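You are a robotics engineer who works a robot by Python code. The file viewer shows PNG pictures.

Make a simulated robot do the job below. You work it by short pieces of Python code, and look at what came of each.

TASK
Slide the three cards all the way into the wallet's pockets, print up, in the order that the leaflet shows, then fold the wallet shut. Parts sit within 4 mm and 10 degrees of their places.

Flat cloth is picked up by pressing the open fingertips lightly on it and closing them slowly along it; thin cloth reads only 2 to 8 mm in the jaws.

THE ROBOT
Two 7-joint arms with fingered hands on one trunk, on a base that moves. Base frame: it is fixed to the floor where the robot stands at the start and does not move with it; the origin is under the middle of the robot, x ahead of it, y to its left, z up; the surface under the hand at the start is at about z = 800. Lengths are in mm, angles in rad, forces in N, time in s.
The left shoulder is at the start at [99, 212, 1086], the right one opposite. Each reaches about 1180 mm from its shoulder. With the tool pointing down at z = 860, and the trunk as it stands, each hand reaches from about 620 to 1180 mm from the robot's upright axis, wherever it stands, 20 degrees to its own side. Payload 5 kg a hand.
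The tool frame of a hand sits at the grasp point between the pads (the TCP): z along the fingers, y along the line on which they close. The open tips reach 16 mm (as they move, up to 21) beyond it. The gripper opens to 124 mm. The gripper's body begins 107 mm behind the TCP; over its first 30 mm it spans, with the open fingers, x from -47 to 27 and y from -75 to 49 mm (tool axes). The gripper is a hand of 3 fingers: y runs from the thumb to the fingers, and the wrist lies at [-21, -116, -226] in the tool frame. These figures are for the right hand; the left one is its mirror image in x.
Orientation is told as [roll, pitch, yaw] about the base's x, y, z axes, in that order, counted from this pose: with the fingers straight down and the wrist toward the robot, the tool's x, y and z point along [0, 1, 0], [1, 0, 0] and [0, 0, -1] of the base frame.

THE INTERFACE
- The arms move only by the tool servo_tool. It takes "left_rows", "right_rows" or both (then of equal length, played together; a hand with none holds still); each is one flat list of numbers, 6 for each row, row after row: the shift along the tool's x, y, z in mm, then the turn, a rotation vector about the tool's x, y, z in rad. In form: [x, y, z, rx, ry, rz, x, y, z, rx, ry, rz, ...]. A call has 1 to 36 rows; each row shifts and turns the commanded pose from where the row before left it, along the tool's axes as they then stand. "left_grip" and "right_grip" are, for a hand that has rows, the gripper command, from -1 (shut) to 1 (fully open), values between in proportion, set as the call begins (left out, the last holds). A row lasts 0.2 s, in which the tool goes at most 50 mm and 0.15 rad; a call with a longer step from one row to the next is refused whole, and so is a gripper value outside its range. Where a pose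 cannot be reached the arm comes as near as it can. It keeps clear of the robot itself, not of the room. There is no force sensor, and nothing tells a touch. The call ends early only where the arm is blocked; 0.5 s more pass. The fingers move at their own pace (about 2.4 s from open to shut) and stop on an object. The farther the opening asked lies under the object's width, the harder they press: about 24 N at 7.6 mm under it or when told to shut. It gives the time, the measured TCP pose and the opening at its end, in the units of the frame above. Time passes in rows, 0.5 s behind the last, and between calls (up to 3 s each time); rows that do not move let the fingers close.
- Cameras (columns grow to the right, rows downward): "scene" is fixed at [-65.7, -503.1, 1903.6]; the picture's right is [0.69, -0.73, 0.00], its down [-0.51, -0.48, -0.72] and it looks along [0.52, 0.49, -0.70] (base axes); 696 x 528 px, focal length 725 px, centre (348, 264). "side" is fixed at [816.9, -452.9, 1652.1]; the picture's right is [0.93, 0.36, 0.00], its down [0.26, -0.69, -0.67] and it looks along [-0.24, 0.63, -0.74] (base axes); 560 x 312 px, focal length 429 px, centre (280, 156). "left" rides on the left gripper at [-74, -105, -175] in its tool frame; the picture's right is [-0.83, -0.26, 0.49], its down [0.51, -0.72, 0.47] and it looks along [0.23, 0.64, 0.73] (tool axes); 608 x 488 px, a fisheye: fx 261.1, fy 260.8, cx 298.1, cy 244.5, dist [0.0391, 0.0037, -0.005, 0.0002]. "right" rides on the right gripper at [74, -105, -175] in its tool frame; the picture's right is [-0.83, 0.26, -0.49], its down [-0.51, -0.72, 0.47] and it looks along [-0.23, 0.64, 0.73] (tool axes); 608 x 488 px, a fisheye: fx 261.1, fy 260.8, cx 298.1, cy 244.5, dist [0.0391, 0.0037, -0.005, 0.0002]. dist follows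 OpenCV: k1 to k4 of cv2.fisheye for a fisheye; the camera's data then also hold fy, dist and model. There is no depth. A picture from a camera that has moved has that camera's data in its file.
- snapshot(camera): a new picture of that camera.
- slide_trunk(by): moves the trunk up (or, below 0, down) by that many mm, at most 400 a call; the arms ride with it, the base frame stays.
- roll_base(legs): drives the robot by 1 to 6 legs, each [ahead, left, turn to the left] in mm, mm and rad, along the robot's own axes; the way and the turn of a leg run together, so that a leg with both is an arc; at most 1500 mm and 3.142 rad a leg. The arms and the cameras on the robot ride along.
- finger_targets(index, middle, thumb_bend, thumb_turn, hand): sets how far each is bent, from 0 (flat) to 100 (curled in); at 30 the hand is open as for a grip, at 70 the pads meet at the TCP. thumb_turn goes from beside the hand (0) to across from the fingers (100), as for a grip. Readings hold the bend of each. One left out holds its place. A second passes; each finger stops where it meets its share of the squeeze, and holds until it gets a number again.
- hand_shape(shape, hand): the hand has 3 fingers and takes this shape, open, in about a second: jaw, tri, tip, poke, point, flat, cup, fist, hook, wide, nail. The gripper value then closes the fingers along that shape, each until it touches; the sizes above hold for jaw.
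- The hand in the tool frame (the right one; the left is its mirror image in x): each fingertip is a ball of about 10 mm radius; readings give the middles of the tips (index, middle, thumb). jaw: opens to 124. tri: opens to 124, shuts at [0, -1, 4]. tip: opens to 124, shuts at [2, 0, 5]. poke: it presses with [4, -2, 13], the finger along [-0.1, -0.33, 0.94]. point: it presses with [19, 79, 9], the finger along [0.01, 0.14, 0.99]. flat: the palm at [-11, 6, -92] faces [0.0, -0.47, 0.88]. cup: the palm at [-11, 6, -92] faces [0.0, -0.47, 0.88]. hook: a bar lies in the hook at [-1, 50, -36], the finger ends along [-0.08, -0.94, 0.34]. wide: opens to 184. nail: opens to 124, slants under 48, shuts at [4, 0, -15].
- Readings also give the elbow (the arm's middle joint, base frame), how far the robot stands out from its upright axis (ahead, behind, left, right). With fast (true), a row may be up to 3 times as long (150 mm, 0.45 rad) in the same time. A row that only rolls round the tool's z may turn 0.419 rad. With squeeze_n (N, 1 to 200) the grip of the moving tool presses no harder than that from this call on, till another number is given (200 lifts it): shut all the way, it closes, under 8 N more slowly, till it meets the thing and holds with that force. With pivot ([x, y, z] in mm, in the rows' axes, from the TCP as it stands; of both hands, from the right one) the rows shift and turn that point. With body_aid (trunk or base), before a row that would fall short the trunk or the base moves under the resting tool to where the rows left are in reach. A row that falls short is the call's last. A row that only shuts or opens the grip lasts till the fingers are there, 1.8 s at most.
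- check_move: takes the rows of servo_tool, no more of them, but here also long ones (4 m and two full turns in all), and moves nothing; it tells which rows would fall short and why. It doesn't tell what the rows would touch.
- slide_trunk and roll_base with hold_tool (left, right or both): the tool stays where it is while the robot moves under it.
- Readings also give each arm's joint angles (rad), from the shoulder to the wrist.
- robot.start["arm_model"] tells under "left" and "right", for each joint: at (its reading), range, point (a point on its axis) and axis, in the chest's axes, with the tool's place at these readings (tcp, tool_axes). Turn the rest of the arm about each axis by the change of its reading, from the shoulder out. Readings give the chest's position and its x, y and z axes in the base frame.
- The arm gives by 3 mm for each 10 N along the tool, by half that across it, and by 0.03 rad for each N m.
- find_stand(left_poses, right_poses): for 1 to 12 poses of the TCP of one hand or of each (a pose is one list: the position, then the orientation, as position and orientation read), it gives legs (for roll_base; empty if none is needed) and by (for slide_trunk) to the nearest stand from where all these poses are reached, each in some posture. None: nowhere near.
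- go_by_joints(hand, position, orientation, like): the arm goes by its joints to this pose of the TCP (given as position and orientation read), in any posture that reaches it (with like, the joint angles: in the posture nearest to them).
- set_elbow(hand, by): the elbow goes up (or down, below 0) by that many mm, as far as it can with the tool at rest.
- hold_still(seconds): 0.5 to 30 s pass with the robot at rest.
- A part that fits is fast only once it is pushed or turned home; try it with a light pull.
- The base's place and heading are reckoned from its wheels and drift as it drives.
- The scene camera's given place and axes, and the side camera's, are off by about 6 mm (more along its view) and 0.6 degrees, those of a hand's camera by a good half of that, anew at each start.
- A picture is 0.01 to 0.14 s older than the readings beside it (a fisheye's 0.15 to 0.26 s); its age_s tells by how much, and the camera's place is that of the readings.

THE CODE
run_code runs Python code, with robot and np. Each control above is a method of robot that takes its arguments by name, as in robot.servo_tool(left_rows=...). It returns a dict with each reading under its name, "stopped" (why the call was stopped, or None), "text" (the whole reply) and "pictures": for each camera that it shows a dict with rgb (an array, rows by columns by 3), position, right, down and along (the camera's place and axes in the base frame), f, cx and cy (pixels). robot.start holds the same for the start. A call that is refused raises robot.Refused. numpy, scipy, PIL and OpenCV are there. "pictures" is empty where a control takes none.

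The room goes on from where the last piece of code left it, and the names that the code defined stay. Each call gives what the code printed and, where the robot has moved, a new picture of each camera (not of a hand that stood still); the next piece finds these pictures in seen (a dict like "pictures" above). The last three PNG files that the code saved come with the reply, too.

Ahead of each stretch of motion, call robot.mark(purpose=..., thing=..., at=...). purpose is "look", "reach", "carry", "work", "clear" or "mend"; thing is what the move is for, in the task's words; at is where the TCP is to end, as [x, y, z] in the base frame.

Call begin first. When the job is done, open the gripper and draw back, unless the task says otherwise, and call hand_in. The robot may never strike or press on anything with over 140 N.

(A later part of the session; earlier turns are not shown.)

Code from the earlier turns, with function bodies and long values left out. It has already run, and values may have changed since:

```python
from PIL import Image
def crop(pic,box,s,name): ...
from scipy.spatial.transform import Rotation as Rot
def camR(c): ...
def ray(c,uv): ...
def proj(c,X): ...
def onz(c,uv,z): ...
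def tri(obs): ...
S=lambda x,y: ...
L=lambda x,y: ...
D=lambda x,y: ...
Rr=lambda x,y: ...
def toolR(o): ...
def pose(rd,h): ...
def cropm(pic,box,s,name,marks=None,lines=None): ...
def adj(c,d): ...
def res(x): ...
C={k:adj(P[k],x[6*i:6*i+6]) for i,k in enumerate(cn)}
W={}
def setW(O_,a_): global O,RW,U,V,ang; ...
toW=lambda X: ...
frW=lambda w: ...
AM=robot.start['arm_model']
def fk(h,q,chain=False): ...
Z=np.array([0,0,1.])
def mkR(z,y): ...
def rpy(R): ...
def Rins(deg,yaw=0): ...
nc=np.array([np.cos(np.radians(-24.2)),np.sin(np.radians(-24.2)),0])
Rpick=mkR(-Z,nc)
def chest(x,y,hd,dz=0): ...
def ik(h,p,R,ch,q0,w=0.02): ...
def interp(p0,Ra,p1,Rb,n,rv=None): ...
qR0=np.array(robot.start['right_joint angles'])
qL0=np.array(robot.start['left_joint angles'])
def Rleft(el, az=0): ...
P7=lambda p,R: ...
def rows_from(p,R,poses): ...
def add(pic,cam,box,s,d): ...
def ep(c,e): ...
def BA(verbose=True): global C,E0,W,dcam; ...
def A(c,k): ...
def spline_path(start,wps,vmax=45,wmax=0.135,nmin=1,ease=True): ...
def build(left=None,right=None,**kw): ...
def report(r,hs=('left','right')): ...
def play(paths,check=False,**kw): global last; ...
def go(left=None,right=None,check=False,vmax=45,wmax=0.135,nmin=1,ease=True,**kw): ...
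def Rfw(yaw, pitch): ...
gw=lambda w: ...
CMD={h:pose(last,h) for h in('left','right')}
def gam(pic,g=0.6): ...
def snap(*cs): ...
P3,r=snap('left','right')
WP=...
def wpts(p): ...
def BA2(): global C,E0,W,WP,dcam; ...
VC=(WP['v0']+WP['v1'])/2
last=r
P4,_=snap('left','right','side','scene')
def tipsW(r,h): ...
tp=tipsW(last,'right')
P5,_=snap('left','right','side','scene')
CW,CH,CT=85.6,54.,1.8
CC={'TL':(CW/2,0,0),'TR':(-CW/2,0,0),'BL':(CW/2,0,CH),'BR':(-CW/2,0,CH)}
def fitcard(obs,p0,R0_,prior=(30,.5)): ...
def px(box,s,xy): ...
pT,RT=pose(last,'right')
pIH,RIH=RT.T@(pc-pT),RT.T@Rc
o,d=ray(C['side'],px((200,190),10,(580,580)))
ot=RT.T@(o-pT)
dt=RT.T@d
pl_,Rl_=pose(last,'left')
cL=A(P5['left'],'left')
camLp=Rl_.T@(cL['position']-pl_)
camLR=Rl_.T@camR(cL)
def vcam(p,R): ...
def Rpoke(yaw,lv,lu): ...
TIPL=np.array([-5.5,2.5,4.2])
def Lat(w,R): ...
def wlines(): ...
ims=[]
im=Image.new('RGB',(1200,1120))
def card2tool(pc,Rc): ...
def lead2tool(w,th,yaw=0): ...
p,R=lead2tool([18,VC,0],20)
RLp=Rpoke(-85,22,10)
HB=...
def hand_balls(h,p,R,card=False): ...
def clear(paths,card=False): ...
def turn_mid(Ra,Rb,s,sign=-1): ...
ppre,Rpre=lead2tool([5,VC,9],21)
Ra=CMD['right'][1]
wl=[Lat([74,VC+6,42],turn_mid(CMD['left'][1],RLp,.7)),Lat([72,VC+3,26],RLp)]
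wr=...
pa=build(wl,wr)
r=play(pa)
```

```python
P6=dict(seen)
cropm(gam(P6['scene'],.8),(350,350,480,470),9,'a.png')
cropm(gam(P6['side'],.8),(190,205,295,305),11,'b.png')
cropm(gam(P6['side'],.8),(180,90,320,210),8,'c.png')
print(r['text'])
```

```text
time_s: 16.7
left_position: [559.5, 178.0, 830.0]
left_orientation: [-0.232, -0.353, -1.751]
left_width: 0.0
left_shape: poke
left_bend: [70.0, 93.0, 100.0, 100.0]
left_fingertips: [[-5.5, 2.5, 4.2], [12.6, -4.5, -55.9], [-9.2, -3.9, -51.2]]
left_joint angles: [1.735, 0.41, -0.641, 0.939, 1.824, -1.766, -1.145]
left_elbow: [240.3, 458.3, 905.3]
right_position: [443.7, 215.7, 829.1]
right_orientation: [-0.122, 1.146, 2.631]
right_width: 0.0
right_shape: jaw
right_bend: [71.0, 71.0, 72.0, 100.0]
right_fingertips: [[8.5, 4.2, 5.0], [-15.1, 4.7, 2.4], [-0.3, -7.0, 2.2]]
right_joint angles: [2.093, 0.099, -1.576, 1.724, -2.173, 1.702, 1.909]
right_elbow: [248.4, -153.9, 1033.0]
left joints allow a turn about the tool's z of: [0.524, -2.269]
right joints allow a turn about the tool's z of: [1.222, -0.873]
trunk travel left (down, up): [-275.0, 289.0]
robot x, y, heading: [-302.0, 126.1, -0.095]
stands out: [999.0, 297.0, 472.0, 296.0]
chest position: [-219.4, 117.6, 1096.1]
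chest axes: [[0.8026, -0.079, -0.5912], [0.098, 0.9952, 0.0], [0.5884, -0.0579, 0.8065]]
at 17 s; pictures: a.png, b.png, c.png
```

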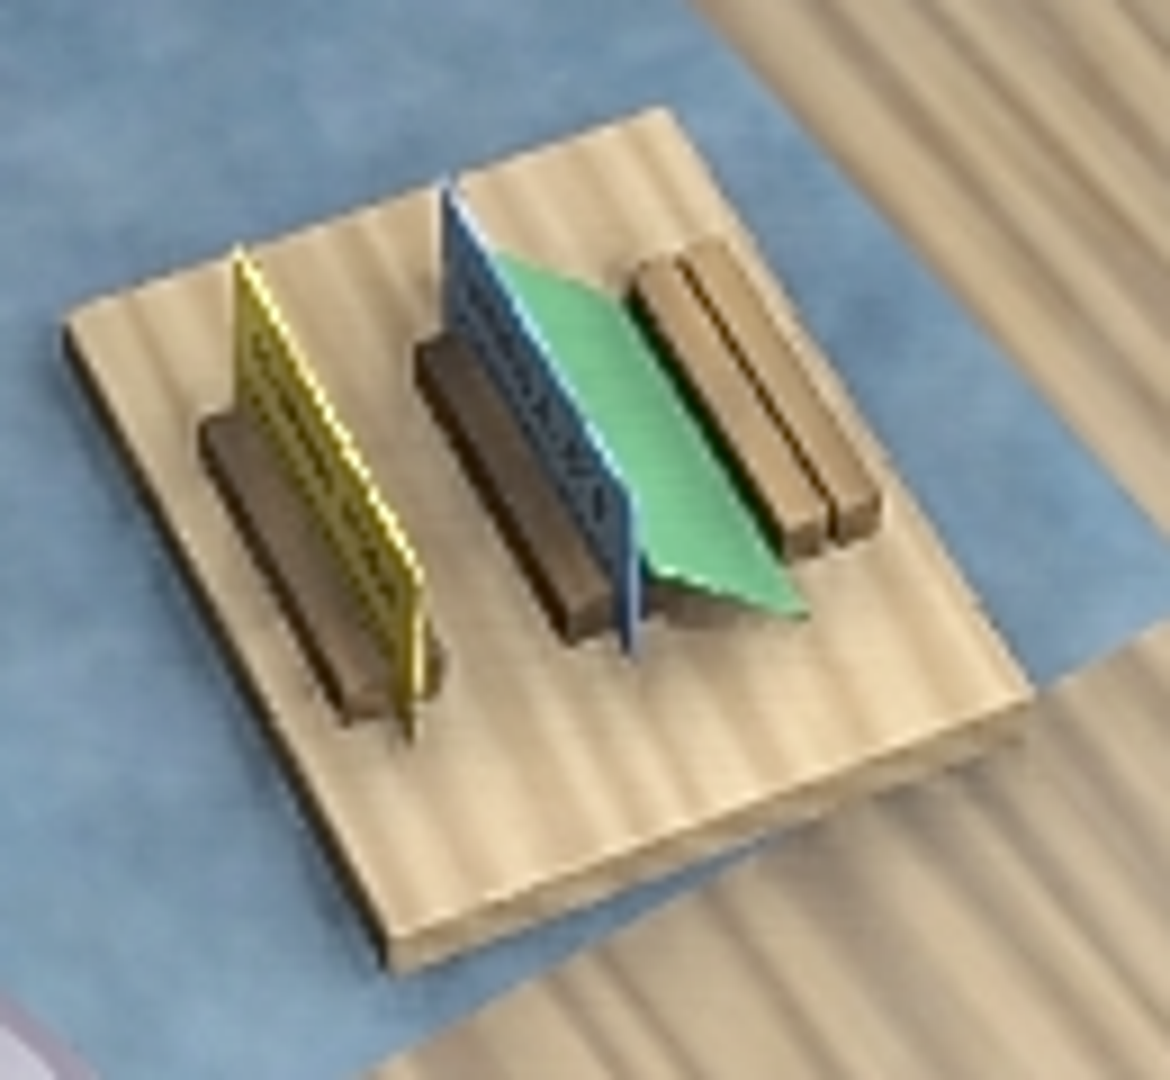

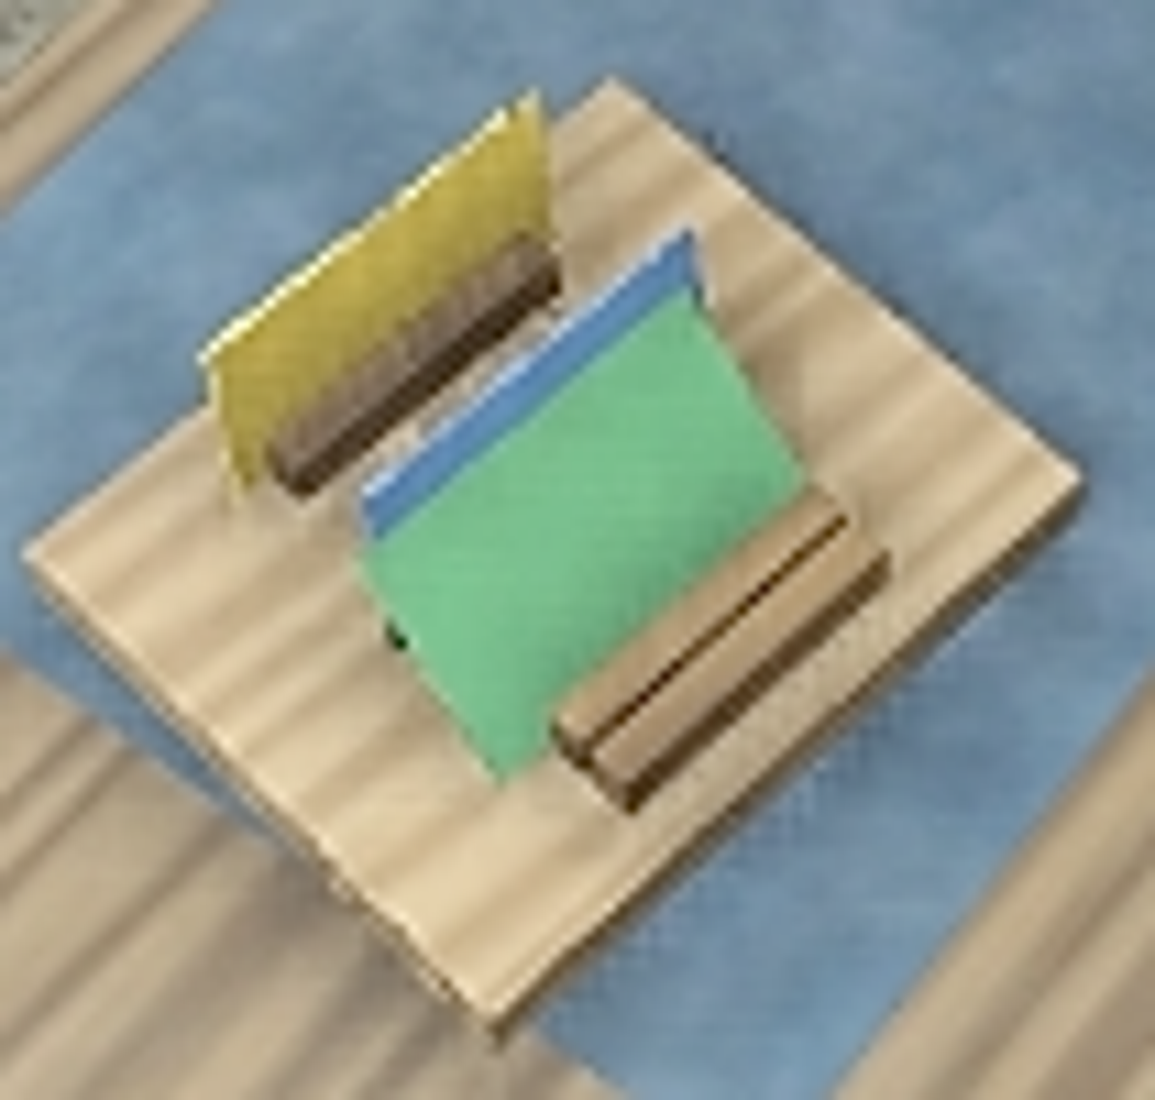

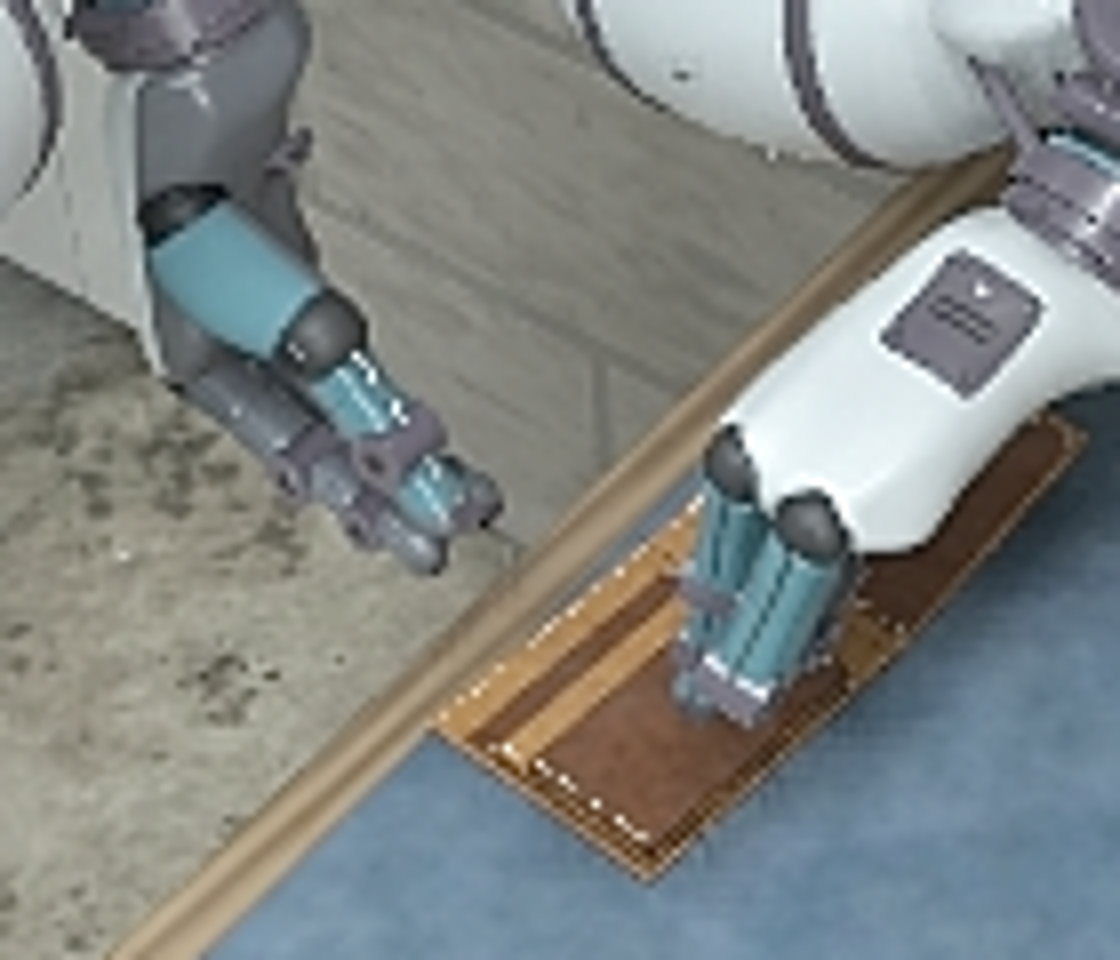

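```python
obs=[(C['side'],k,px((190,205),11,v)) for k,v in dict(TL=(690,289),TR=(352,558),BR=(500,785)).items()]
obs+=[(C['scene'],k,px((350,350),9,v)) for k,v in dict(BR=(810,613),TR=(645,568),BL=(622,296)).items()]
nv=np.cross(Z,nc)
pg0,Rg0=fitcard(obs,np.array([575,-47,858.]),mkR(nc-Z,nc+Z))
RK=np.array([nc,nv,Z]).T; bc=(W['blu TL']+W['blu TR'])/2; OK_=np.array([bc[0],bc[1],819.5])
toK=lambda X:(np.array(X)-OK_)@RK
frK=lambda k:OK_+np.array(k,float)@RK.T
for k,v in CC.items(): print('green',k,toK(pg0+Rg0@v))
for k in ['blu TL','blu TR','blu BL','blu BR','yel TL','yel TR','rack nearL','rack farL','rack farR','rack nearR']: print(k,toK(W[k]))
for k,a,b in [('blu TL',(691,228),(445,175)),('blu TR',(361,490),(636,497)),('rail far L top',(886,550),(724,237)),('rail near L top',(812,483),(638,263)),('rail near R top',(553,720),(785,535)),('rail far R top',(628,790),(882,497))]:
    X,rr=tri([(C['side'],px((190,205),11,a)),(C['scene'],px((350,350),9,b))]); print(k,toK(X),rr)
def camcyl(h,q):
    p,R,c=fk(h,q,True); cam=p+R@np.array([74 if h=='right' else -74,-105,-175]); ax=c[4]-c[5]; ax/=np.linalg.norm(ax); d=cam-c[5]; s=d@ax
    return round(s),round(np.linalg.norm(d-s*ax))
for n,h,q in [('start','left',qL0),('start','right',qR0),('look','left',[1.246,.637,-.419,1.761,1.234,-.777,-.344]),('pick','right',[1.962,.464,-1.178,1.466,-2.431,1.59,-1.976]),('now','left',last['left_joint angles']),('now','right',last['right_joint angles'])]:
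    print(n,h,camcyl(h,np.array(q)))
cp1=np.array(last['chest position']); cR1=np.array(last['chest axes']).T
p,R,c=fk('right',last['right_joint angles'],True); c=c@cR1.T+cp1; ax=(c[4]-c[5])/np.linalg.norm(c[4]-c[5])
side_=np.cross(ax,C['side']['position']-c[5]); side_/=np.linalg.norm(side_)
cropm(P6['side'],(60,20,260,180),5,'a.png',lines=[proj(C['side'],[c[5]+ax*s-side_*80,c[5]+ax*s+side_*80]) for s in range(0,300,50)])
```

```text
res px [-0.2 -0.2  0.1 -0.1  0.2  0.   0.2  0.5 -0.1 -0.1  0.1 -0. ]
green TL [-1.72 39.26 37.71]
green TR [ -2.08 -46.34  38.6 ]
green BL [37.13 38.7   0.21]
green BR [ 36.77 -46.89   1.1 ]
blu TL [-0.3  42.55 54.06]
blu TR [  0.3  -42.55  53.32]
blu BL [ 1.09 41.71  0.62]
blu BR [  1.77 -42.48   1.8 ]
yel TL [-47.7   41.87  53.81]
yel TR [-47.52 -43.32  53.16]
rack nearL [-69.07  79.02  -1.19]
rack farL [70.66 79.77 -0.99]
rack farR [ 72.29 -77.56  -4.08]
rack nearR [-67.53 -80.61  -1.73]
blu TL [-3.28 42.88 53.97] [0.49 0.49]
blu TR [ -2.93 -41.69  56.07] [0.29 0.29]
rail far L top [57.85 35.55 13.39] [0. 0.]
rail near L top [37.76 34.79 15.51] [0.04 0.04]
rail near R top [ 37.33 -33.29  10.21] [0.3 0.3]
rail far R top [ 58.76 -33.24  11.5 ] [0.29 0.29]
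start left (-13, 108)
start right (-36, 102)
look left (4, 108)
pick right (-78, 75)
now left (103, 34)
now right (102, 35)
at 17 s; pictures: a.png
```

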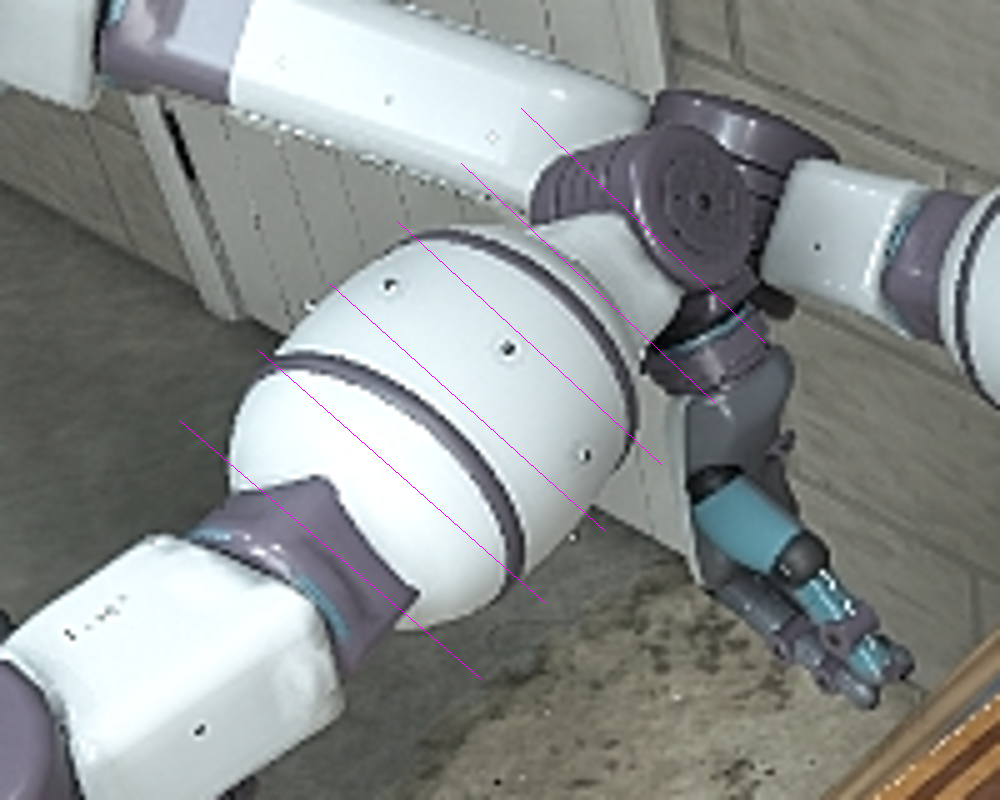

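```python
def manifold(h,p,R,ch,q0,steps=40,ds=0.06):
    cp,cR=ch; pl=cR.T@(p-cp); Rl=cR.T@R; rg=np.array(AM[h]['range'])
    def err(q):
        a,B=fk(h,q); return np.r_[(a-pl)/300,Rot.from_matrix(B@Rl.T).as_rotvec()]
    def jac(q):
        a,B,c=fk(h,q,True); e0=err(q); return e0,np.array([(err(q+1e-4*np.eye(7)[i])-e0)/1e-4 for i in range(7)]).T
    q0=ik(h,p,R,ch,q0)[0]; out=[]
    for sg in(1,-1):
        q=q0.copy(); prev=None
        for s in range(steps):
            for _ in range(2):
                e,J=jac(q); q=q-np.linalg.pinv(J)@e
            if np.minimum(q-rg[:,0],rg[:,1]-q).min()<0.08 or np.linalg.norm(err(q))>.01: break
            c=fk(h,q,True)[2]@cR.T+cp; out.append((c[3][2],camcyl(h,q),q.copy(),c[3]))
            n=np.linalg.svd(J)[2][-1]; n=n*(sg*np.sign(n[2]) if prev is None else np.sign(n@prev)); prev=n; q=q+ds*2*n
    return sorted(out,key=lambda t:t[0])
def show(h,p,R,ch,q0):
    m=manifold(h,p,R,ch,q0)
    for t in m[::max(1,len(m)//5)]+m[-1:]: print('   ',t[1],t[2],t[3].round())
qRn=np.array(last['right_joint angles']); qLn=np.array(last['left_joint angles'])
pi2=frW([-26,VC,17])
for st in [(-302,126,-.095,0),(-302,126,-.095,250),(-300,330,-.2,0),(-300,330,-.2,250)]:
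    for yaw in(0,30):
        print(st,yaw); R=Rins(25)@Rot.from_euler('y',-yaw,degrees=True).as_matrix(); show('right',pi2,R,chest(*st),qRn)
```

```text
(-302, 126, -0.095, 0) 0
    (106, 23) [ 1.82  0.08 -1.3   1.69 -2.44  1.89  1.61] [ 221. -138.  919.]
    (103, 33) [ 2.05  0.11 -1.54  1.69 -2.2   1.71  1.78] [ 244. -155. 1015.]
    (96, 50) [ 2.22  0.1  -1.73  1.69 -2.04  1.55  1.88] [ 250. -150. 1092.]
    (81, 72) [ 2.46  0.03 -1.98  1.69 -1.84  1.31  1.97] [ 241. -119. 1194.]
    (59, 91) [ 2.67 -0.09 -2.22  1.69 -1.63  1.04  2.02] [ 211.  -60. 1282.]
    (34, 103) [ 2.85 -0.26 -2.43  1.69 -1.4   0.78  2.  ] [ 165.   19. 1342.]
    (34, 103) [ 2.85 -0.26 -2.43  1.69 -1.4   0.78  2.  ] [ 165.   19. 1342.]
(-302, 126, -0.095, 0) 30
    (62, 89) [ 1.32  0.03 -0.75  1.91 -2.77  1.8   0.79] [  97. -112.  733.]
    (77, 76) [ 1.56  0.23 -1.03  1.91 -2.51  1.64  1.09] [ 156. -205.  820.]
    (79, 74) [ 1.86  0.34 -1.36  1.91 -2.31  1.41  1.33] [ 199. -259.  939.]
    (71, 82) [ 2.12  0.36 -1.64  1.91 -2.19  1.21  1.5 ] [ 218. -268. 1046.]
    (50, 96) [ 2.43  0.28 -1.98  1.91 -2.07  0.93  1.7 ] [ 222. -236. 1181.]
    (18, 107) [ 2.71  0.11 -2.3   1.91 -2.02  0.62  1.93] [ 199. -156. 1300.]
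    (-3, 108) [ 2.84 -0.03 -2.45  1.91 -2.05  0.43  2.11] [ 175.  -92. 1351.]
(-302, 126, -0.095, 250) 0
    (96, 50) [ 1.51  0.07 -1.4   1.46 -2.75  1.59  1.57] [ 147. -125. 1037.]
    (94, 53) [ 1.67  0.08 -1.6   1.46 -2.58  1.51  1.72] [ 186. -134. 1094.]
    (88, 63) [ 1.84  0.06 -1.81  1.46 -2.41  1.4   1.86] [ 217. -127. 1157.]
    (82, 71) [ 1.94  0.03 -1.95  1.46 -2.3   1.32  1.95] [ 233. -114. 1201.]
    (69, 84) [ 2.09 -0.05 -2.15  1.46 -2.15  1.17  2.06] [ 248.  -81. 1266.]
    (52, 95) [ 2.23 -0.16 -2.35  1.46 -2.    1.    2.17] [ 250.  -33. 1325.]
    (39, 101) [ 2.31 -0.25 -2.47  1.46 -1.9   0.89  2.22] [ 243.    5. 1359.]
(-302, 126, -0.095, 250) 30
    (50, 96) [ 1.27  0.24 -1.12  1.68 -2.78  1.25  0.99] [  59. -203.  967.]
    (57, 92) [ 1.5   0.31 -1.42  1.68 -2.66  1.15  1.24] [ 122. -238. 1041.]
    (55, 93) [ 1.74  0.31 -1.72  1.68 -2.56  1.02  1.48] [ 177. -244. 1126.]
    (48, 97) [ 1.92  0.27 -1.94  1.68 -2.52  0.92  1.67] [ 211. -229. 1193.]
    (33, 103) [ 2.13  0.16 -2.21  1.68 -2.49  0.76  1.94] [ 242. -182. 1280.]
    (13, 108) [ 2.29 -0.   -2.45  1.68 -2.52  0.62  2.25] [ 253. -114. 1353.]
    (13, 108) [ 2.29 -0.   -2.45  1.68 -2.52  0.62  2.25] [ 253. -114. 1353.]
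(-300, 330, -0.2, 0) 0
    (97, 49) [ 1.64  0.29 -1.07  1.89 -2.55  1.92  1.3 ] [128. -79. 851.]
    (101, 41) [ 1.86  0.37 -1.32  1.89 -2.34  1.76  1.49] [ 151. -119.  941.]
    (97, 49) [ 2.1   0.4  -1.6   1.89 -2.17  1.57  1.65] [ 166. -133. 1042.]
    (89, 62) [ 2.29  0.37 -1.81  1.89 -2.05  1.41  1.75] [ 173. -124. 1119.]
    (71, 81) [ 2.53  0.28 -2.09  1.89 -1.91  1.17  1.85] [ 172.  -85. 1221.]
    (47, 98) [ 2.74  0.13 -2.34  1.89 -1.77  0.9   1.94] [ 160.  -13. 1311.]
    (32, 103) [ 2.83  0.03 -2.45  1.89 -1.7   0.76  1.97] [ 150.   34. 1346.]
(-300, 330, -0.2, 0) 30
    (30, 104) [ 1.17  0.05 -0.42  2.01 -2.73  1.87  0.4 ] [ 19.  40. 694.]
    (52, 95) [ 1.39  0.37 -0.75  2.01 -2.43  1.65  0.75] [  47. -108.  774.]
    (59, 91) [ 1.71  0.58 -1.16  2.01 -2.23  1.37  1.01] [  75. -199.  904.]
    (52, 95) [ 2.04  0.64 -1.55  2.01 -2.12  1.13  1.18] [  94. -226. 1022.]
    (34, 103) [ 2.43  0.57 -2.01  2.01 -2.03  0.82  1.39] [ 111. -204. 1167.]
    (3, 108) [ 2.75  0.36 -2.41  2.01 -2.05  0.48  1.68] [ 119. -117. 1302.]
    (-3, 108) [ 2.79  0.32 -2.46  2.01 -2.07  0.42  1.74] [ 120.  -99. 1319.]
(-300, 330, -0.2, 250) 0
    (86, 65) [ 1.46  0.33 -1.31  1.66 -2.75  1.51  1.38] [  69.  -83. 1030.]
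    (87, 65) [ 1.63  0.35 -1.54  1.66 -2.61  1.43  1.54] [ 108. -101. 1089.]
    (83, 69) [ 1.81  0.34 -1.76  1.66 -2.49  1.33  1.69] [ 144. -103. 1153.]
    (78, 75) [ 1.92  0.31 -1.91  1.66 -2.41  1.25  1.79] [ 166.  -94. 1197.]
    (67, 85) [ 2.09  0.23 -2.13  1.66 -2.31  1.12  1.93] [ 194.  -67. 1263.]
    (51, 96) [ 2.23  0.12 -2.33  1.66 -2.22  0.97  2.08] [ 215.  -22. 1327.]
    (38, 101) [ 2.32  0.03 -2.47  1.66 -2.16  0.86  2.18] [ 224.   18. 1364.]
(-300, 330, -0.2, 250) 30
    (3, 108) [ 0.94  0.2  -0.58  1.77 -2.77  1.34  0.37] [-92.  -5. 897.]
    (22, 106) [ 1.16  0.43 -0.92  1.77 -2.62  1.19  0.68] [ -42. -112.  962.]
    (32, 104) [ 1.44  0.55 -1.31  1.77 -2.52  1.03  0.96] [  18. -174. 1051.]
    (32, 104) [ 1.75  0.57 -1.7   1.77 -2.47  0.86  1.23] [  78. -193. 1148.]
    (26, 105) [ 1.98  0.51 -2.01  1.77 -2.48  0.72  1.48] [ 123. -179. 1227.]
    (12, 108) [ 2.21  0.37 -2.33  1.77 -2.58  0.56  1.85] [ 171. -129. 1316.]
    (5, 108) [ 2.28  0.3  -2.44  1.77 -2.65  0.51  2.02] [ 185. -103. 1345.]
at 17 s; pictures: none, as the robot has not moved
```

```python
def toolcam(pic,p,R,k):
    c=dict(A(pic,k)); c['position']=R.T@(c['position']-p); Rc_=R.T@camR(c); c['right'],c['down'],c['along']=Rc_.T; return c
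cRt=toolcam(P5['right'],pT,RT,'right')
def ony(c,uv,yf):
    o,d=ray(c,uv); s=200
    for _ in range(20):
        X=o+d*s; s=(yf(X)-o[1])/d[1]
    return o+d*s
# card plane from the finger readings
for n,TL,BL,E,(yi,ym) in [('gripped',(277,355),(115,527),(610,535),(6.3,7.8)),('lifted',(265,373),(85,597),(612,533),(4.1,6.7))]:
    yc=(yi*2/3+ym/3+(-11.6 if n=='gripped' else -11.3))/2
    f=lambda X:yc+(yi-ym)/25*X[0]
    print(n,'TL',ony(cRt,px((230,230),9,TL),f),'edge',ony(cRt,px((230,230),9,E),f))
a=cropm(gam(P4['right']),(250,255,330,325),10,None); b=cropm(gam(P5['right']),(250,255,330,325),10,None)
im=Image.new('RGB',(1600,700)); im.paste(a,(0,0)); im.paste(b,(800,0)); im.save('a.png')
tp2=np.array([[8.3,23.4,6.1],[-15.2,24.1,5.5],[0.1,-24.5,4.2]])@toolR([-0.001,-0.003,-0.425]).T+[622.8,-58.3,916.3]
def circ(c,X,r):
    d=X-c['position']; d/=np.linalg.norm(d); a=np.cross(d,Z); a/=np.linalg.norm(a); b=np.cross(d,a)
    return proj(c,[X+r*(a*np.cos(t)+b*np.sin(t)) for t in np.linspace(0,2*np.pi,25)])
a=cropm(gam(P3['left']),(300,110,380,190),9,None,lines=[circ(A(P3['left'],'left'),X,10) for X in tp2])
b=cropm(gam(P3['right']),(275,240,365,345),7,None,lines=[circ(A(P3['right'],'right'),X,10) for X in tp2])
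im=Image.new('RGB',(1350,735)); im.paste(a,(0,0)); im.paste(b,(720,0)); im.save('b.png')
tp5=np.array([[8.5,4.1,5.0],[-15.6,6.7,4.2],[-0.5,-11.3,2.2]])@RT.T+pT
a=cropm(gam(P4['left']),(340,160,400,220),12,None,lines=[circ(A(P4['left'],'left'),X,10) for X in tp])
b=cropm(gam(P5['left']),(310,115,370,175),12,None,lines=[circ(A(P5['left'],'left'),X,10) for X in tp5])
im=Image.new('RGB',(1440,720)); im.paste(a,(0,0)); im.paste(b,(720,0)); im.save('c.png')
```

```text
gripped TL [41.74 -4.9  -2.54] edge [ 6.51 -2.79  0.16]
lifted TL [42.2  -7.56 -3.33] edge [ 7.26 -3.92 -2.12]
at 17 s; pictures: a.png, b.png, c.png
```

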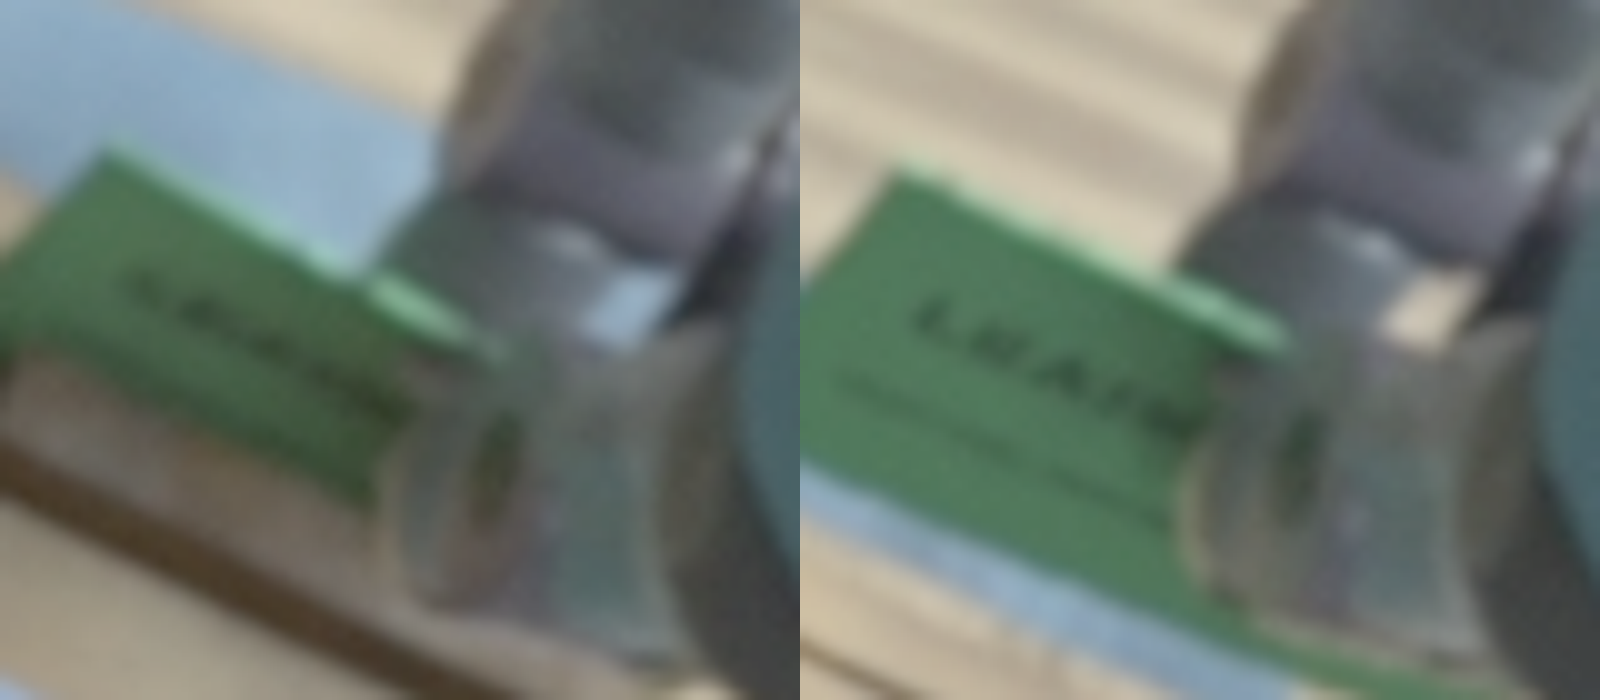

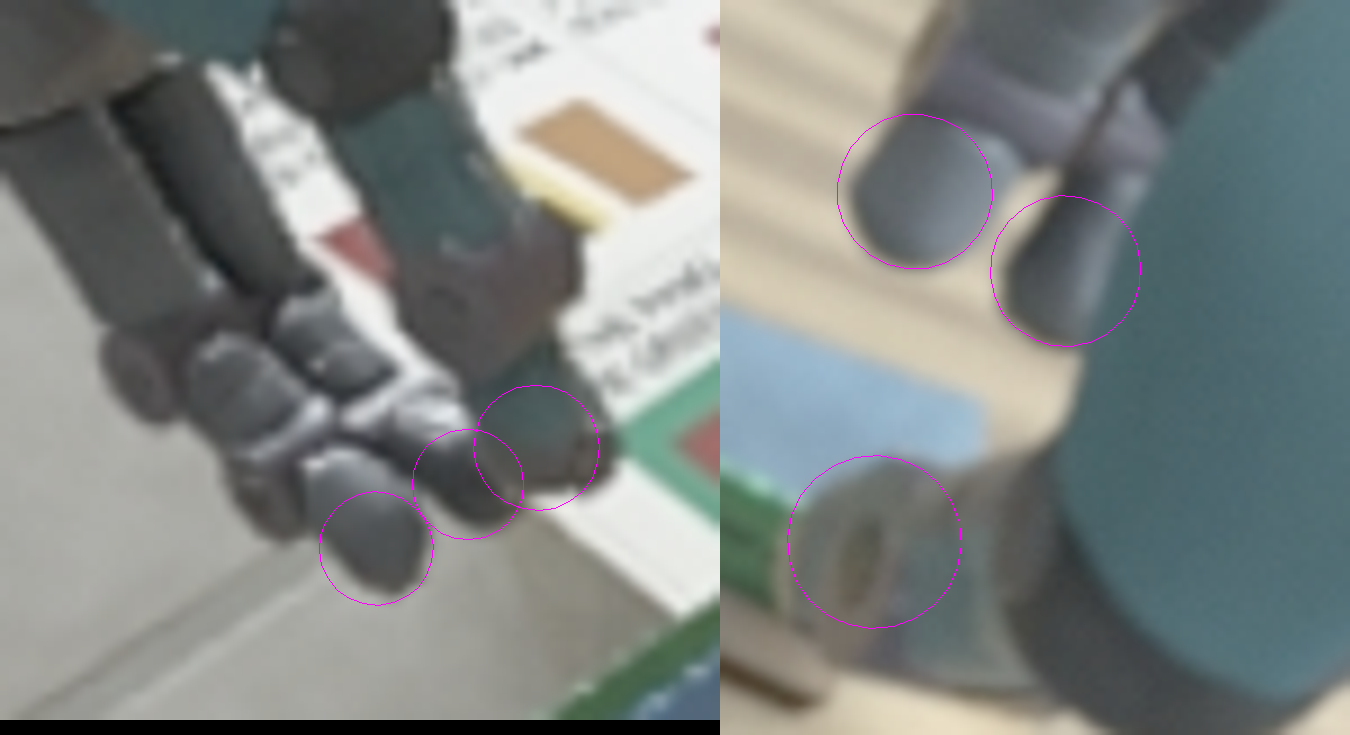

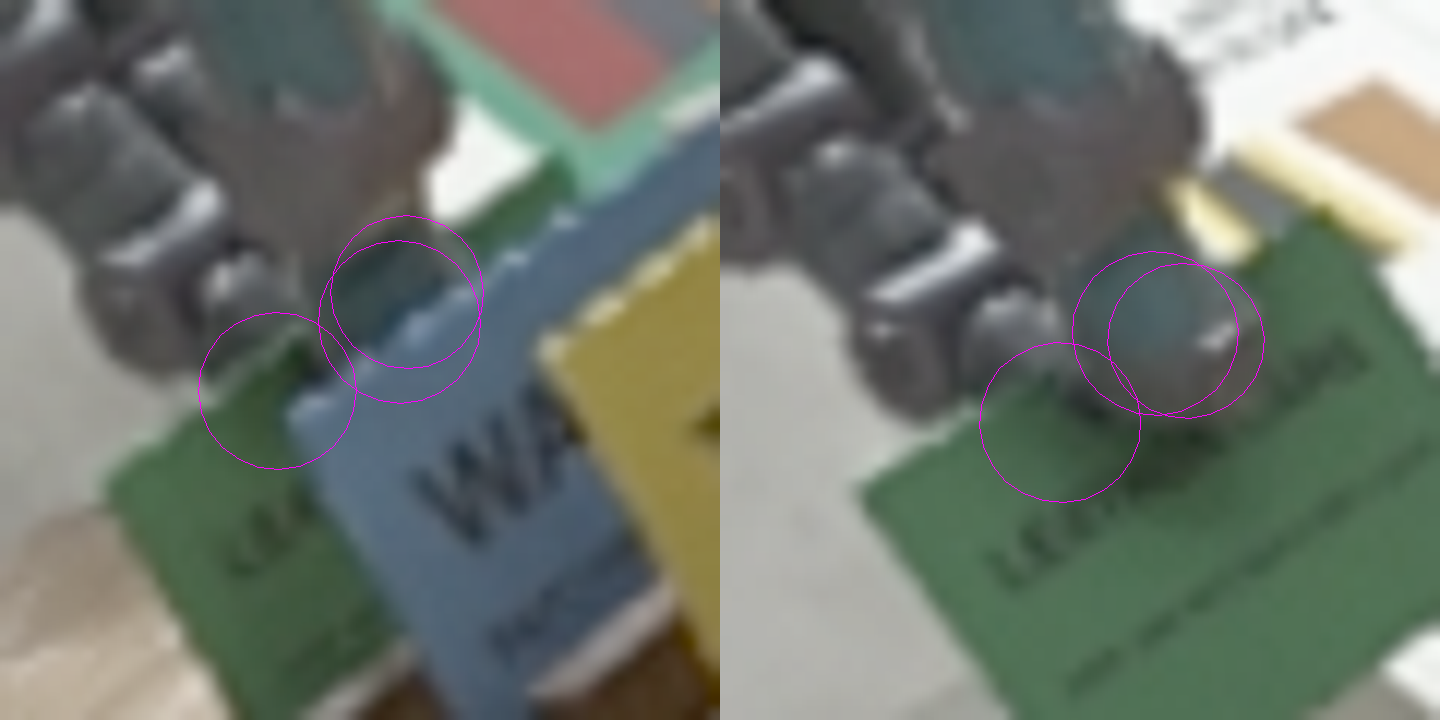

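```python
def Ry(a): return Rot.from_euler('y',a,degrees=True).as_matrix()
def Rx(a): return Rot.from_euler('x',a,degrees=True).as_matrix()
print('Rg0 in rack axes\n',RK.T@Rg0)
Rgr=Rg0@Ry(-17); print(RK.T@Rgr)
pgr2=pg0+nv*40+Rg0@[CW/2-18.5,0,10]
for dz in(0,130,250):
    ch=chest(-302,126,-.095,dz); print('dz',dz)
    print(' right insert yaw17'); show('right',frW([-28,26,18]),Rins(26)@Ry(-17),ch,qRn)
    print(' right grasp'); show('right',pgr2,Rgr,ch,qR0)
    for o in [(-85,22,-5),(-60,22,0)]:
        print(' left',o); show('left',*Lat([40,VC,20],Rpoke(*o)),ch,qLn)
```

```text
Rg0 in rack axes
 [[ 0.    0.69  0.72]
 [ 1.    0.   -0.01]
 [-0.01  0.72 -0.69]]
[[ 0.21  0.69  0.69]
 [ 0.95  0.   -0.3 ]
 [-0.21  0.72 -0.66]]
dz 0
 right insert yaw17
    (85, 67) [ 1.45  0.08 -0.9   1.89 -2.74  1.91  1.08] [ 136. -137.  775.]
    (96, 51) [ 1.71  0.23 -1.18  1.89 -2.46  1.74  1.37] [ 187. -209.  874.]
    (93, 56) [ 2.01  0.3  -1.5   1.89 -2.23  1.51  1.59] [ 221. -243. 1000.]
    (81, 72) [ 2.26  0.28 -1.77  1.89 -2.08  1.29  1.74] [ 231. -236. 1109.]
    (55, 93) [ 2.57  0.17 -2.1   1.89 -1.93  0.98  1.9 ] [ 219. -184. 1241.]
    (18, 107) [ 2.83 -0.04 -2.39  1.89 -1.79  0.63  2.04] [ 177.  -85. 1347.]
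    (10, 108) [ 2.88 -0.09 -2.44  1.89 -1.76  0.56  2.06] [ 166.  -61. 1362.]
 right grasp
    (-84, 68) [ 2.34  0.18 -2.12  1.58 -2.74  1.8  -1.22] [ 240. -193. 1136.]
    (-85, 67) [ 2.39  0.15 -2.18  1.58 -2.68  1.77 -1.17] [ 241. -180. 1155.]
    (-86, 66) [ 2.43  0.12 -2.25  1.58 -2.62  1.75 -1.12] [ 240. -166. 1174.]
    (-86, 66) [ 2.43  0.12 -2.25  1.58 -2.62  1.75 -1.12] [ 240. -166. 1174.]
    (-86, 65) [ 2.47  0.09 -2.31  1.58 -2.55  1.71 -1.07] [ 238. -150. 1192.]
    (-87, 65) [ 2.51  0.05 -2.37  1.58 -2.49  1.68 -1.02] [ 236. -133. 1210.]
    (-87, 64) [ 2.55  0.   -2.43  1.58 -2.43  1.64 -0.97] [ 233. -114. 1226.]
    (-87, 64) [ 2.55  0.   -2.43  1.58 -2.43  1.64 -0.97] [ 233. -114. 1226.]
 left (-85, 22, -5)
    (107, 17) [ 1.47  0.25 -0.11  1.27  1.42 -1.91 -1.22] [192. 410. 803.]
    (102, 36) [ 1.52  0.44 -0.4   1.27  1.69 -1.71 -1.21] [192. 484. 835.]
    (97, 49) [ 1.59  0.55 -0.63  1.27  1.87 -1.56 -1.24] [195. 528. 872.]
    (88, 63) [ 1.74  0.67 -0.95  1.27  2.11 -1.4  -1.32] [199. 569. 931.]
    (79, 74) [ 1.92  0.74 -1.29  1.27  2.34 -1.27 -1.42] [206. 590. 991.]
    (70, 82) [ 2.11  0.75 -1.62  1.27  2.58 -1.17 -1.54] [ 213.  594. 1051.]
    (64, 88) [ 2.25  0.74 -1.87  1.27  2.77 -1.12 -1.65] [ 218.  588. 1094.]
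 left (-60, 22, 0)
    (94, 55) [ 1.39  0.14  0.09  1.42  1.12 -1.89 -0.79] [170. 365. 768.]
    (81, 72) [ 1.41  0.4  -0.24  1.42  1.45 -1.62 -0.71] [166. 474. 795.]
    (70, 83) [ 1.5   0.58 -0.53  1.42  1.68 -1.4  -0.71] [168. 545. 845.]
    (57, 92) [ 1.68  0.75 -0.93  1.42  1.96 -1.17 -0.77] [174. 601. 923.]
    (48, 97) [ 1.93  0.83 -1.34  1.42  2.24 -0.99 -0.89] [ 182.  625. 1001.]
    (41, 100) [ 2.18  0.83 -1.74  1.42  2.54 -0.87 -1.06] [ 191.  626. 1074.]
    (38, 101) [ 2.32  0.81 -1.97  1.42  2.74 -0.82 -1.19] [ 197.  617. 1116.]
dz 130
 right insert yaw17
    (84, 68) [ 1.41  0.2  -1.11  1.81 -2.74  1.64  1.21] [ 113. -188.  891.]
    (89, 62) [ 1.65  0.28 -1.37  1.81 -2.55  1.52  1.43] [ 166. -227.  975.]
    (85, 68) [ 1.89  0.29 -1.64  1.81 -2.39  1.36  1.63] [ 207. -238. 1072.]
    (76, 77) [ 2.08  0.26 -1.85  1.81 -2.29  1.22  1.77] [ 230. -226. 1150.]
    (57, 92) [ 2.31  0.16 -2.12  1.81 -2.18  1.01  1.96] [ 244. -182. 1252.]
    (30, 104) [ 2.52 -0.   -2.36  1.81 -2.1   0.77  2.16] [ 237. -108. 1342.]
    (15, 107) [ 2.61 -0.1  -2.47  1.81 -2.08  0.65  2.26] [ 225.  -63. 1378.]
 right grasp
    (-85, 68) [ 2.2   0.09 -2.26  1.44 -2.76  1.74 -1.07] [ 249. -153. 1195.]
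    (-84, 68) [ 2.24  0.06 -2.32  1.44 -2.7   1.72 -1.02] [ 251. -139. 1212.]
    (-84, 68) [ 2.24  0.06 -2.32  1.44 -2.7   1.72 -1.02] [ 251. -139. 1212.]
    (-84, 68) [ 2.28  0.02 -2.39  1.44 -2.63  1.7  -0.97] [ 253. -123. 1228.]
    (-84, 68) [ 2.31 -0.02 -2.45  1.44 -2.56  1.67 -0.92] [ 253. -106. 1243.]
    (-84, 68) [ 2.31 -0.02 -2.45  1.44 -2.56  1.67 -0.92] [ 253. -106. 1243.]
 left (-85, 22, -5)
    (107, 16) [ 1.36  0.16  0.01  1.16  1.22 -1.91 -1.45] [160. 374. 888.]
    (102, 37) [ 1.4   0.37 -0.35  1.16  1.57 -1.68 -1.41] [164. 461. 916.]
    (94, 54) [ 1.49  0.52 -0.67  1.16  1.83 -1.5  -1.43] [173. 516. 959.]
    (81, 72) [ 1.66  0.65 -1.08  1.16  2.15 -1.31 -1.52] [ 191.  558. 1026.]
    (68, 85) [ 1.88  0.7  -1.49  1.16  2.47 -1.17 -1.65] [ 210.  572. 1095.]
    (57, 92) [ 2.05  0.68 -1.82  1.16  2.74 -1.1  -1.79] [ 225.  567. 1148.]
 left (-60, 22, 0)
    (101, 39) [ 1.27  0.08  0.15  1.32  1.01 -1.82 -1.02] [131. 346. 857.]
    (92, 58) [ 1.27  0.28 -0.12  1.32  1.28 -1.62 -0.93] [129. 429. 869.]
    (73, 80) [ 1.38  0.55 -0.56  1.32  1.66 -1.32 -0.9 ] [140. 534. 930.]
    (59, 91) [ 1.56  0.7  -0.96  1.32  1.96 -1.09 -0.96] [ 159.  586. 1002.]
    (45, 99) [ 1.83  0.78 -1.45  1.32  2.33 -0.9  -1.11] [ 183.  608. 1089.]
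    (35, 102) [ 2.1   0.76 -1.9   1.32  2.74 -0.78 -1.34] [ 208.  600. 1168.]
    (35, 102) [ 2.1   0.76 -1.9   1.32  2.74 -0.78 -1.34] [ 208.  600. 1168.]
dz 250
 right insert yaw17
    (78, 76) [ 1.42  0.25 -1.31  1.67 -2.75  1.39  1.32] [ 107. -207. 1012.]
    (78, 75) [ 1.6   0.27 -1.53  1.67 -2.63  1.31  1.5 ] [ 152. -223. 1072.]
    (74, 79) [ 1.78  0.26 -1.75  1.67 -2.53  1.21  1.66] [ 191. -221. 1138.]
    (69, 84) [ 1.9   0.23 -1.89  1.67 -2.46  1.14  1.77] [ 213. -211. 1184.]
    (57, 92) [ 2.06  0.16 -2.1   1.67 -2.38  1.01  1.94] [ 238. -180. 1254.]
    (40, 101) [ 2.22  0.05 -2.3   1.67 -2.31  0.87  2.11] [ 252. -133. 1319.]
    (27, 105) [ 2.3  -0.04 -2.43  1.67 -2.29  0.76  2.23] [ 253.  -93. 1358.]
 right grasp
    (-86, 66) [ 2.05 -0.01 -2.38  1.22 -2.76  1.66 -0.96] [ 243. -107. 1237.]
    (-86, 66) [ 2.05 -0.01 -2.38  1.22 -2.76  1.66 -0.96] [ 243. -107. 1237.]
    (-85, 67) [ 2.08 -0.04 -2.45  1.22 -2.69  1.64 -0.91] [ 246.  -93. 1250.]
    (-85, 67) [ 2.08 -0.04 -2.45  1.22 -2.69  1.64 -0.91] [ 246.  -93. 1250.]
 left (-85, 22, -5)
    (101, 40) [ 1.33  0.08  0.15  0.95  1.   -1.87 -1.72] [149. 341. 994.]
    (99, 43) [ 1.33  0.23 -0.15  0.95  1.31 -1.72 -1.65] [ 149.  400. 1001.]
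    (92, 58) [ 1.39  0.4  -0.55  0.95  1.67 -1.53 -1.64] [ 160.  465. 1033.]
    (82, 71) [ 1.49  0.5  -0.87  0.95  1.96 -1.38 -1.67] [ 175.  502. 1072.]
    (69, 84) [ 1.66  0.58 -1.29  0.95  2.31 -1.24 -1.77] [ 199.  526. 1128.]
    (55, 93) [ 1.84  0.59 -1.7   0.95  2.66 -1.14 -1.91] [ 223.  528. 1184.]
    (53, 95) [ 1.87  0.58 -1.78  0.95  2.74 -1.12 -1.94] [ 228.  526. 1195.]
 left (-60, 22, 0)
    (102, 37) [ 1.22  0.08  0.16  1.14  0.98 -1.69 -1.22] [111. 345. 960.]
    (93, 55) [ 1.22  0.25 -0.13  1.14  1.26 -1.52 -1.14] [110. 417. 970.]
    (107, 18) [ 1.33 -0.19  0.65  1.14  0.45 -1.89 -1.46] [134. 231. 993.]
    (72, 81) [ 1.34  0.52 -0.67  1.14  1.73 -1.21 -1.11] [ 132.  520. 1032.]
    (52, 95) [ 1.59  0.67 -1.24  1.14  2.2  -0.95 -1.23] [ 169.  567. 1119.]
    (37, 102) [ 1.87  0.68 -1.78  1.14  2.71 -0.8  -1.47] [ 208.  568. 1202.]
    (37, 102) [ 1.87  0.68 -1.78  1.14  2.71 -0.8  -1.47] [ 208.  568. 1202.]
at 17 s; pictures: none, as the robot has not moved
```

```python
robot.mark(purpose='mend',thing='the green card',at=[float(v) for v in CMD['left'][0]])
last=robot.set_elbow(hand='left',by=110); report(last); print(last['left_elbow'],camcyl('left',np.array(last['left_joint angles'])))
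RLp=Rpoke(-75,20,-3)
THO=np.array([0.7,-72.8,1.7])
def thumb_at(k): return (frK(k)-Rpick@THO,Rpick)
Ra=CMD['right'][1]
wr=[(frW([-50,20,80]),turn_mid(Rpick,Ra,.85)),(frW([40,-90,135]),turn_mid(Rpick,Ra,.5)),(thumb_at([15,-66,95])[0],turn_mid(Rpick,Ra,.1)),thumb_at([19.5,-65,55]),thumb_at([19.5,-64,21.5])]
wl=[Lat([72,VC+3,27],RLp)]
pa=build(wl,wr); clear(pa)
for p,R in pa['right'][10:]: print(toK(p+R@THO),toK(p+R@[-4,71,5]))
play(pa,check=True)
```

```text
left W [76.91 55.8  25.84] err [-0.74 -2.03 -2.  ] rot err [-0.02  0.44  0.01] w 0.0 q [ 2.01  0.56 -1.39  0.94  2.42 -1.5  -1.31]
right W [-44.83  51.58  25.44] err [-0.42  0.98 -0.15] rot err [-0.13 -0.21 -0.03] w 0.0 q [ 2.09  0.1  -1.58  1.72 -2.18  1.7   1.91]
[250.9, 510.8, 1013.0] (94, 54)
hand-hand, left low, right low, over cards [(99, 13, -5, None), (103, 13, 7, None), (107, 13, 23, None), (107, 13, 36, None), (106, 14, 47, None), (105, 14, 58, None), (104, 14, 68, None), (104, 14, 79, None), (106, 14, 89, None), (106, 14, 98, None), (109, 14, 107, None), (115, 14, 113, None), (122, 14, 118, None), (132, 14, 121, None), (142, 14, 120, None), (155, 14, 119, 49), (174, 14, 117, 47), (193, 15, 115, 45), (211, 15, 112, 42), (229, 15, 109, 39), (242, 15, 105, 35), (239, 15, 101, 31), (229, 15, 96, 26), (214, 15, 84, 14), (196, 15, 63, -7), (181, 15, 37, -33), (175, 15, 24, -46)]
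[-163.97  127.4   158.23] [-151.76   17.26   66.41]
[-155.95  116.17  157.42] [-131.15    1.86   73.59]
[-148.03  104.26  154.48] [-110.32  -12.26   78.9 ]
[-137.72   90.97  149.94] [-87.   -25.75  82.75]
[-121.74   75.35  144.95] [-58.14 -39.57  86.14]
[-101.66   58.07  139.58] [-25.5  -53.08  89.  ]
[-79.08  39.83 133.9 ] [  9.09 -65.63  91.26]
[-55.62  21.36 127.96] [ 43.81 -76.59  92.85]
[-32.9    3.4  121.83] [ 76.84 -85.35  93.68]
[-12.56 -13.3  115.54] [106.38 -91.32  93.71]
[  3.76 -27.97 109.15] [130.64 -93.9   92.85]
[ 14.41 -39.82 102.7 ] [147.82 -92.52  91.07]
[ 17.87 -48.16  96.03] [156.3  -86.7   88.12]
[ 18.62 -55.49  82.67] [160.48 -79.18  77.47]
[ 19.35 -63.15  61.12] [162.97 -71.54  57.58]
[ 19.59 -64.42  34.49] [163.39 -69.12  31.19]
[ 19.5 -64.   21.5] [163.3 -68.7  18.2]
27 every row is in reach
left fingertips at the last pose, as now bent (base frame): [[555.0, 178.0, 830.0], [577.0, 202.0, 883.0], [555.0, 202.0, 879.0]]
right fingertips at the last pose, as now bent (base frame): [[639.0, -127.0, 838.0], [630.0, -150.0, 840.0], [625.0, -131.0, 841.0]]
at 18 s; pictures: scene, side
```

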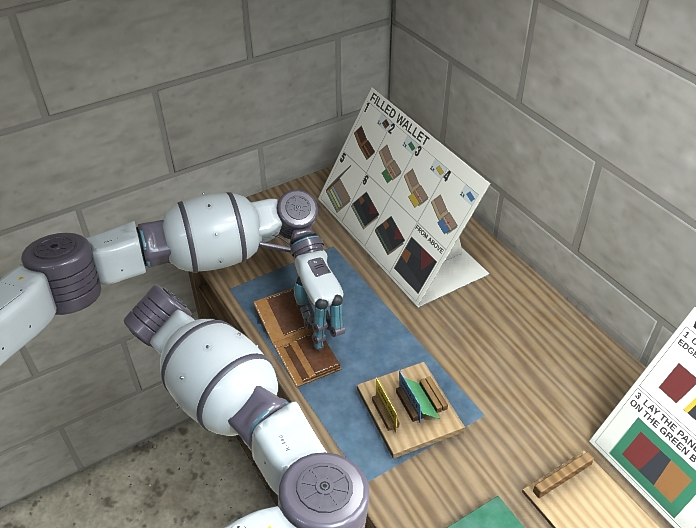

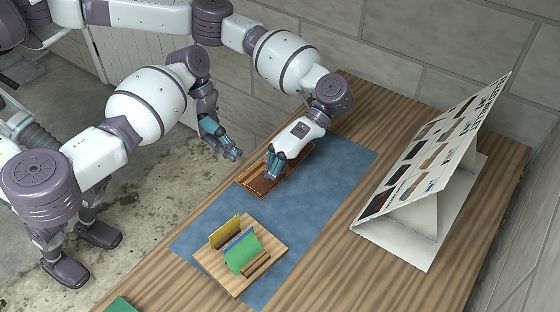

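```python
CMD['left']=pose(last,'left')
pa=build(wl,wr)
robot.mark(purpose='mend',thing='the green card',at=[float(v) for v in wr[-1][0]])
r=play(pa,right_grip=1,squeeze_n=200)
print(toK(tipsW(r,'right')),r['left_elbow'],r['right_elbow'],camcyl('left',np.array(r['left_joint angles'])))
```

```text
left W [76.92 60.48 31.04] err [0.46 1.87 1.19] rot err [ 0.04 -0.06 -0.45] w 0.0 q [ 2.    0.72 -1.39  1.22  2.36 -1.19 -1.26]
right W [ 249.12 -213.76   39.94] err [-1.84 -1.12  1.2 ] rot err [-0.4   0.09 -0.09] w 122.8 q [ 2.41  0.56 -1.94  1.43 -2.    1.14 -1.79]
[[161.06 -57.39  21.37]
 [162.42 -81.41  19.04]
 [ 18.65 -65.85  21.97]] [216.3, 577.8, 1014.8] [166.2, -360.2, 1160.3] (73, 80)
at 24 s; pictures: scene, right, left, side
```

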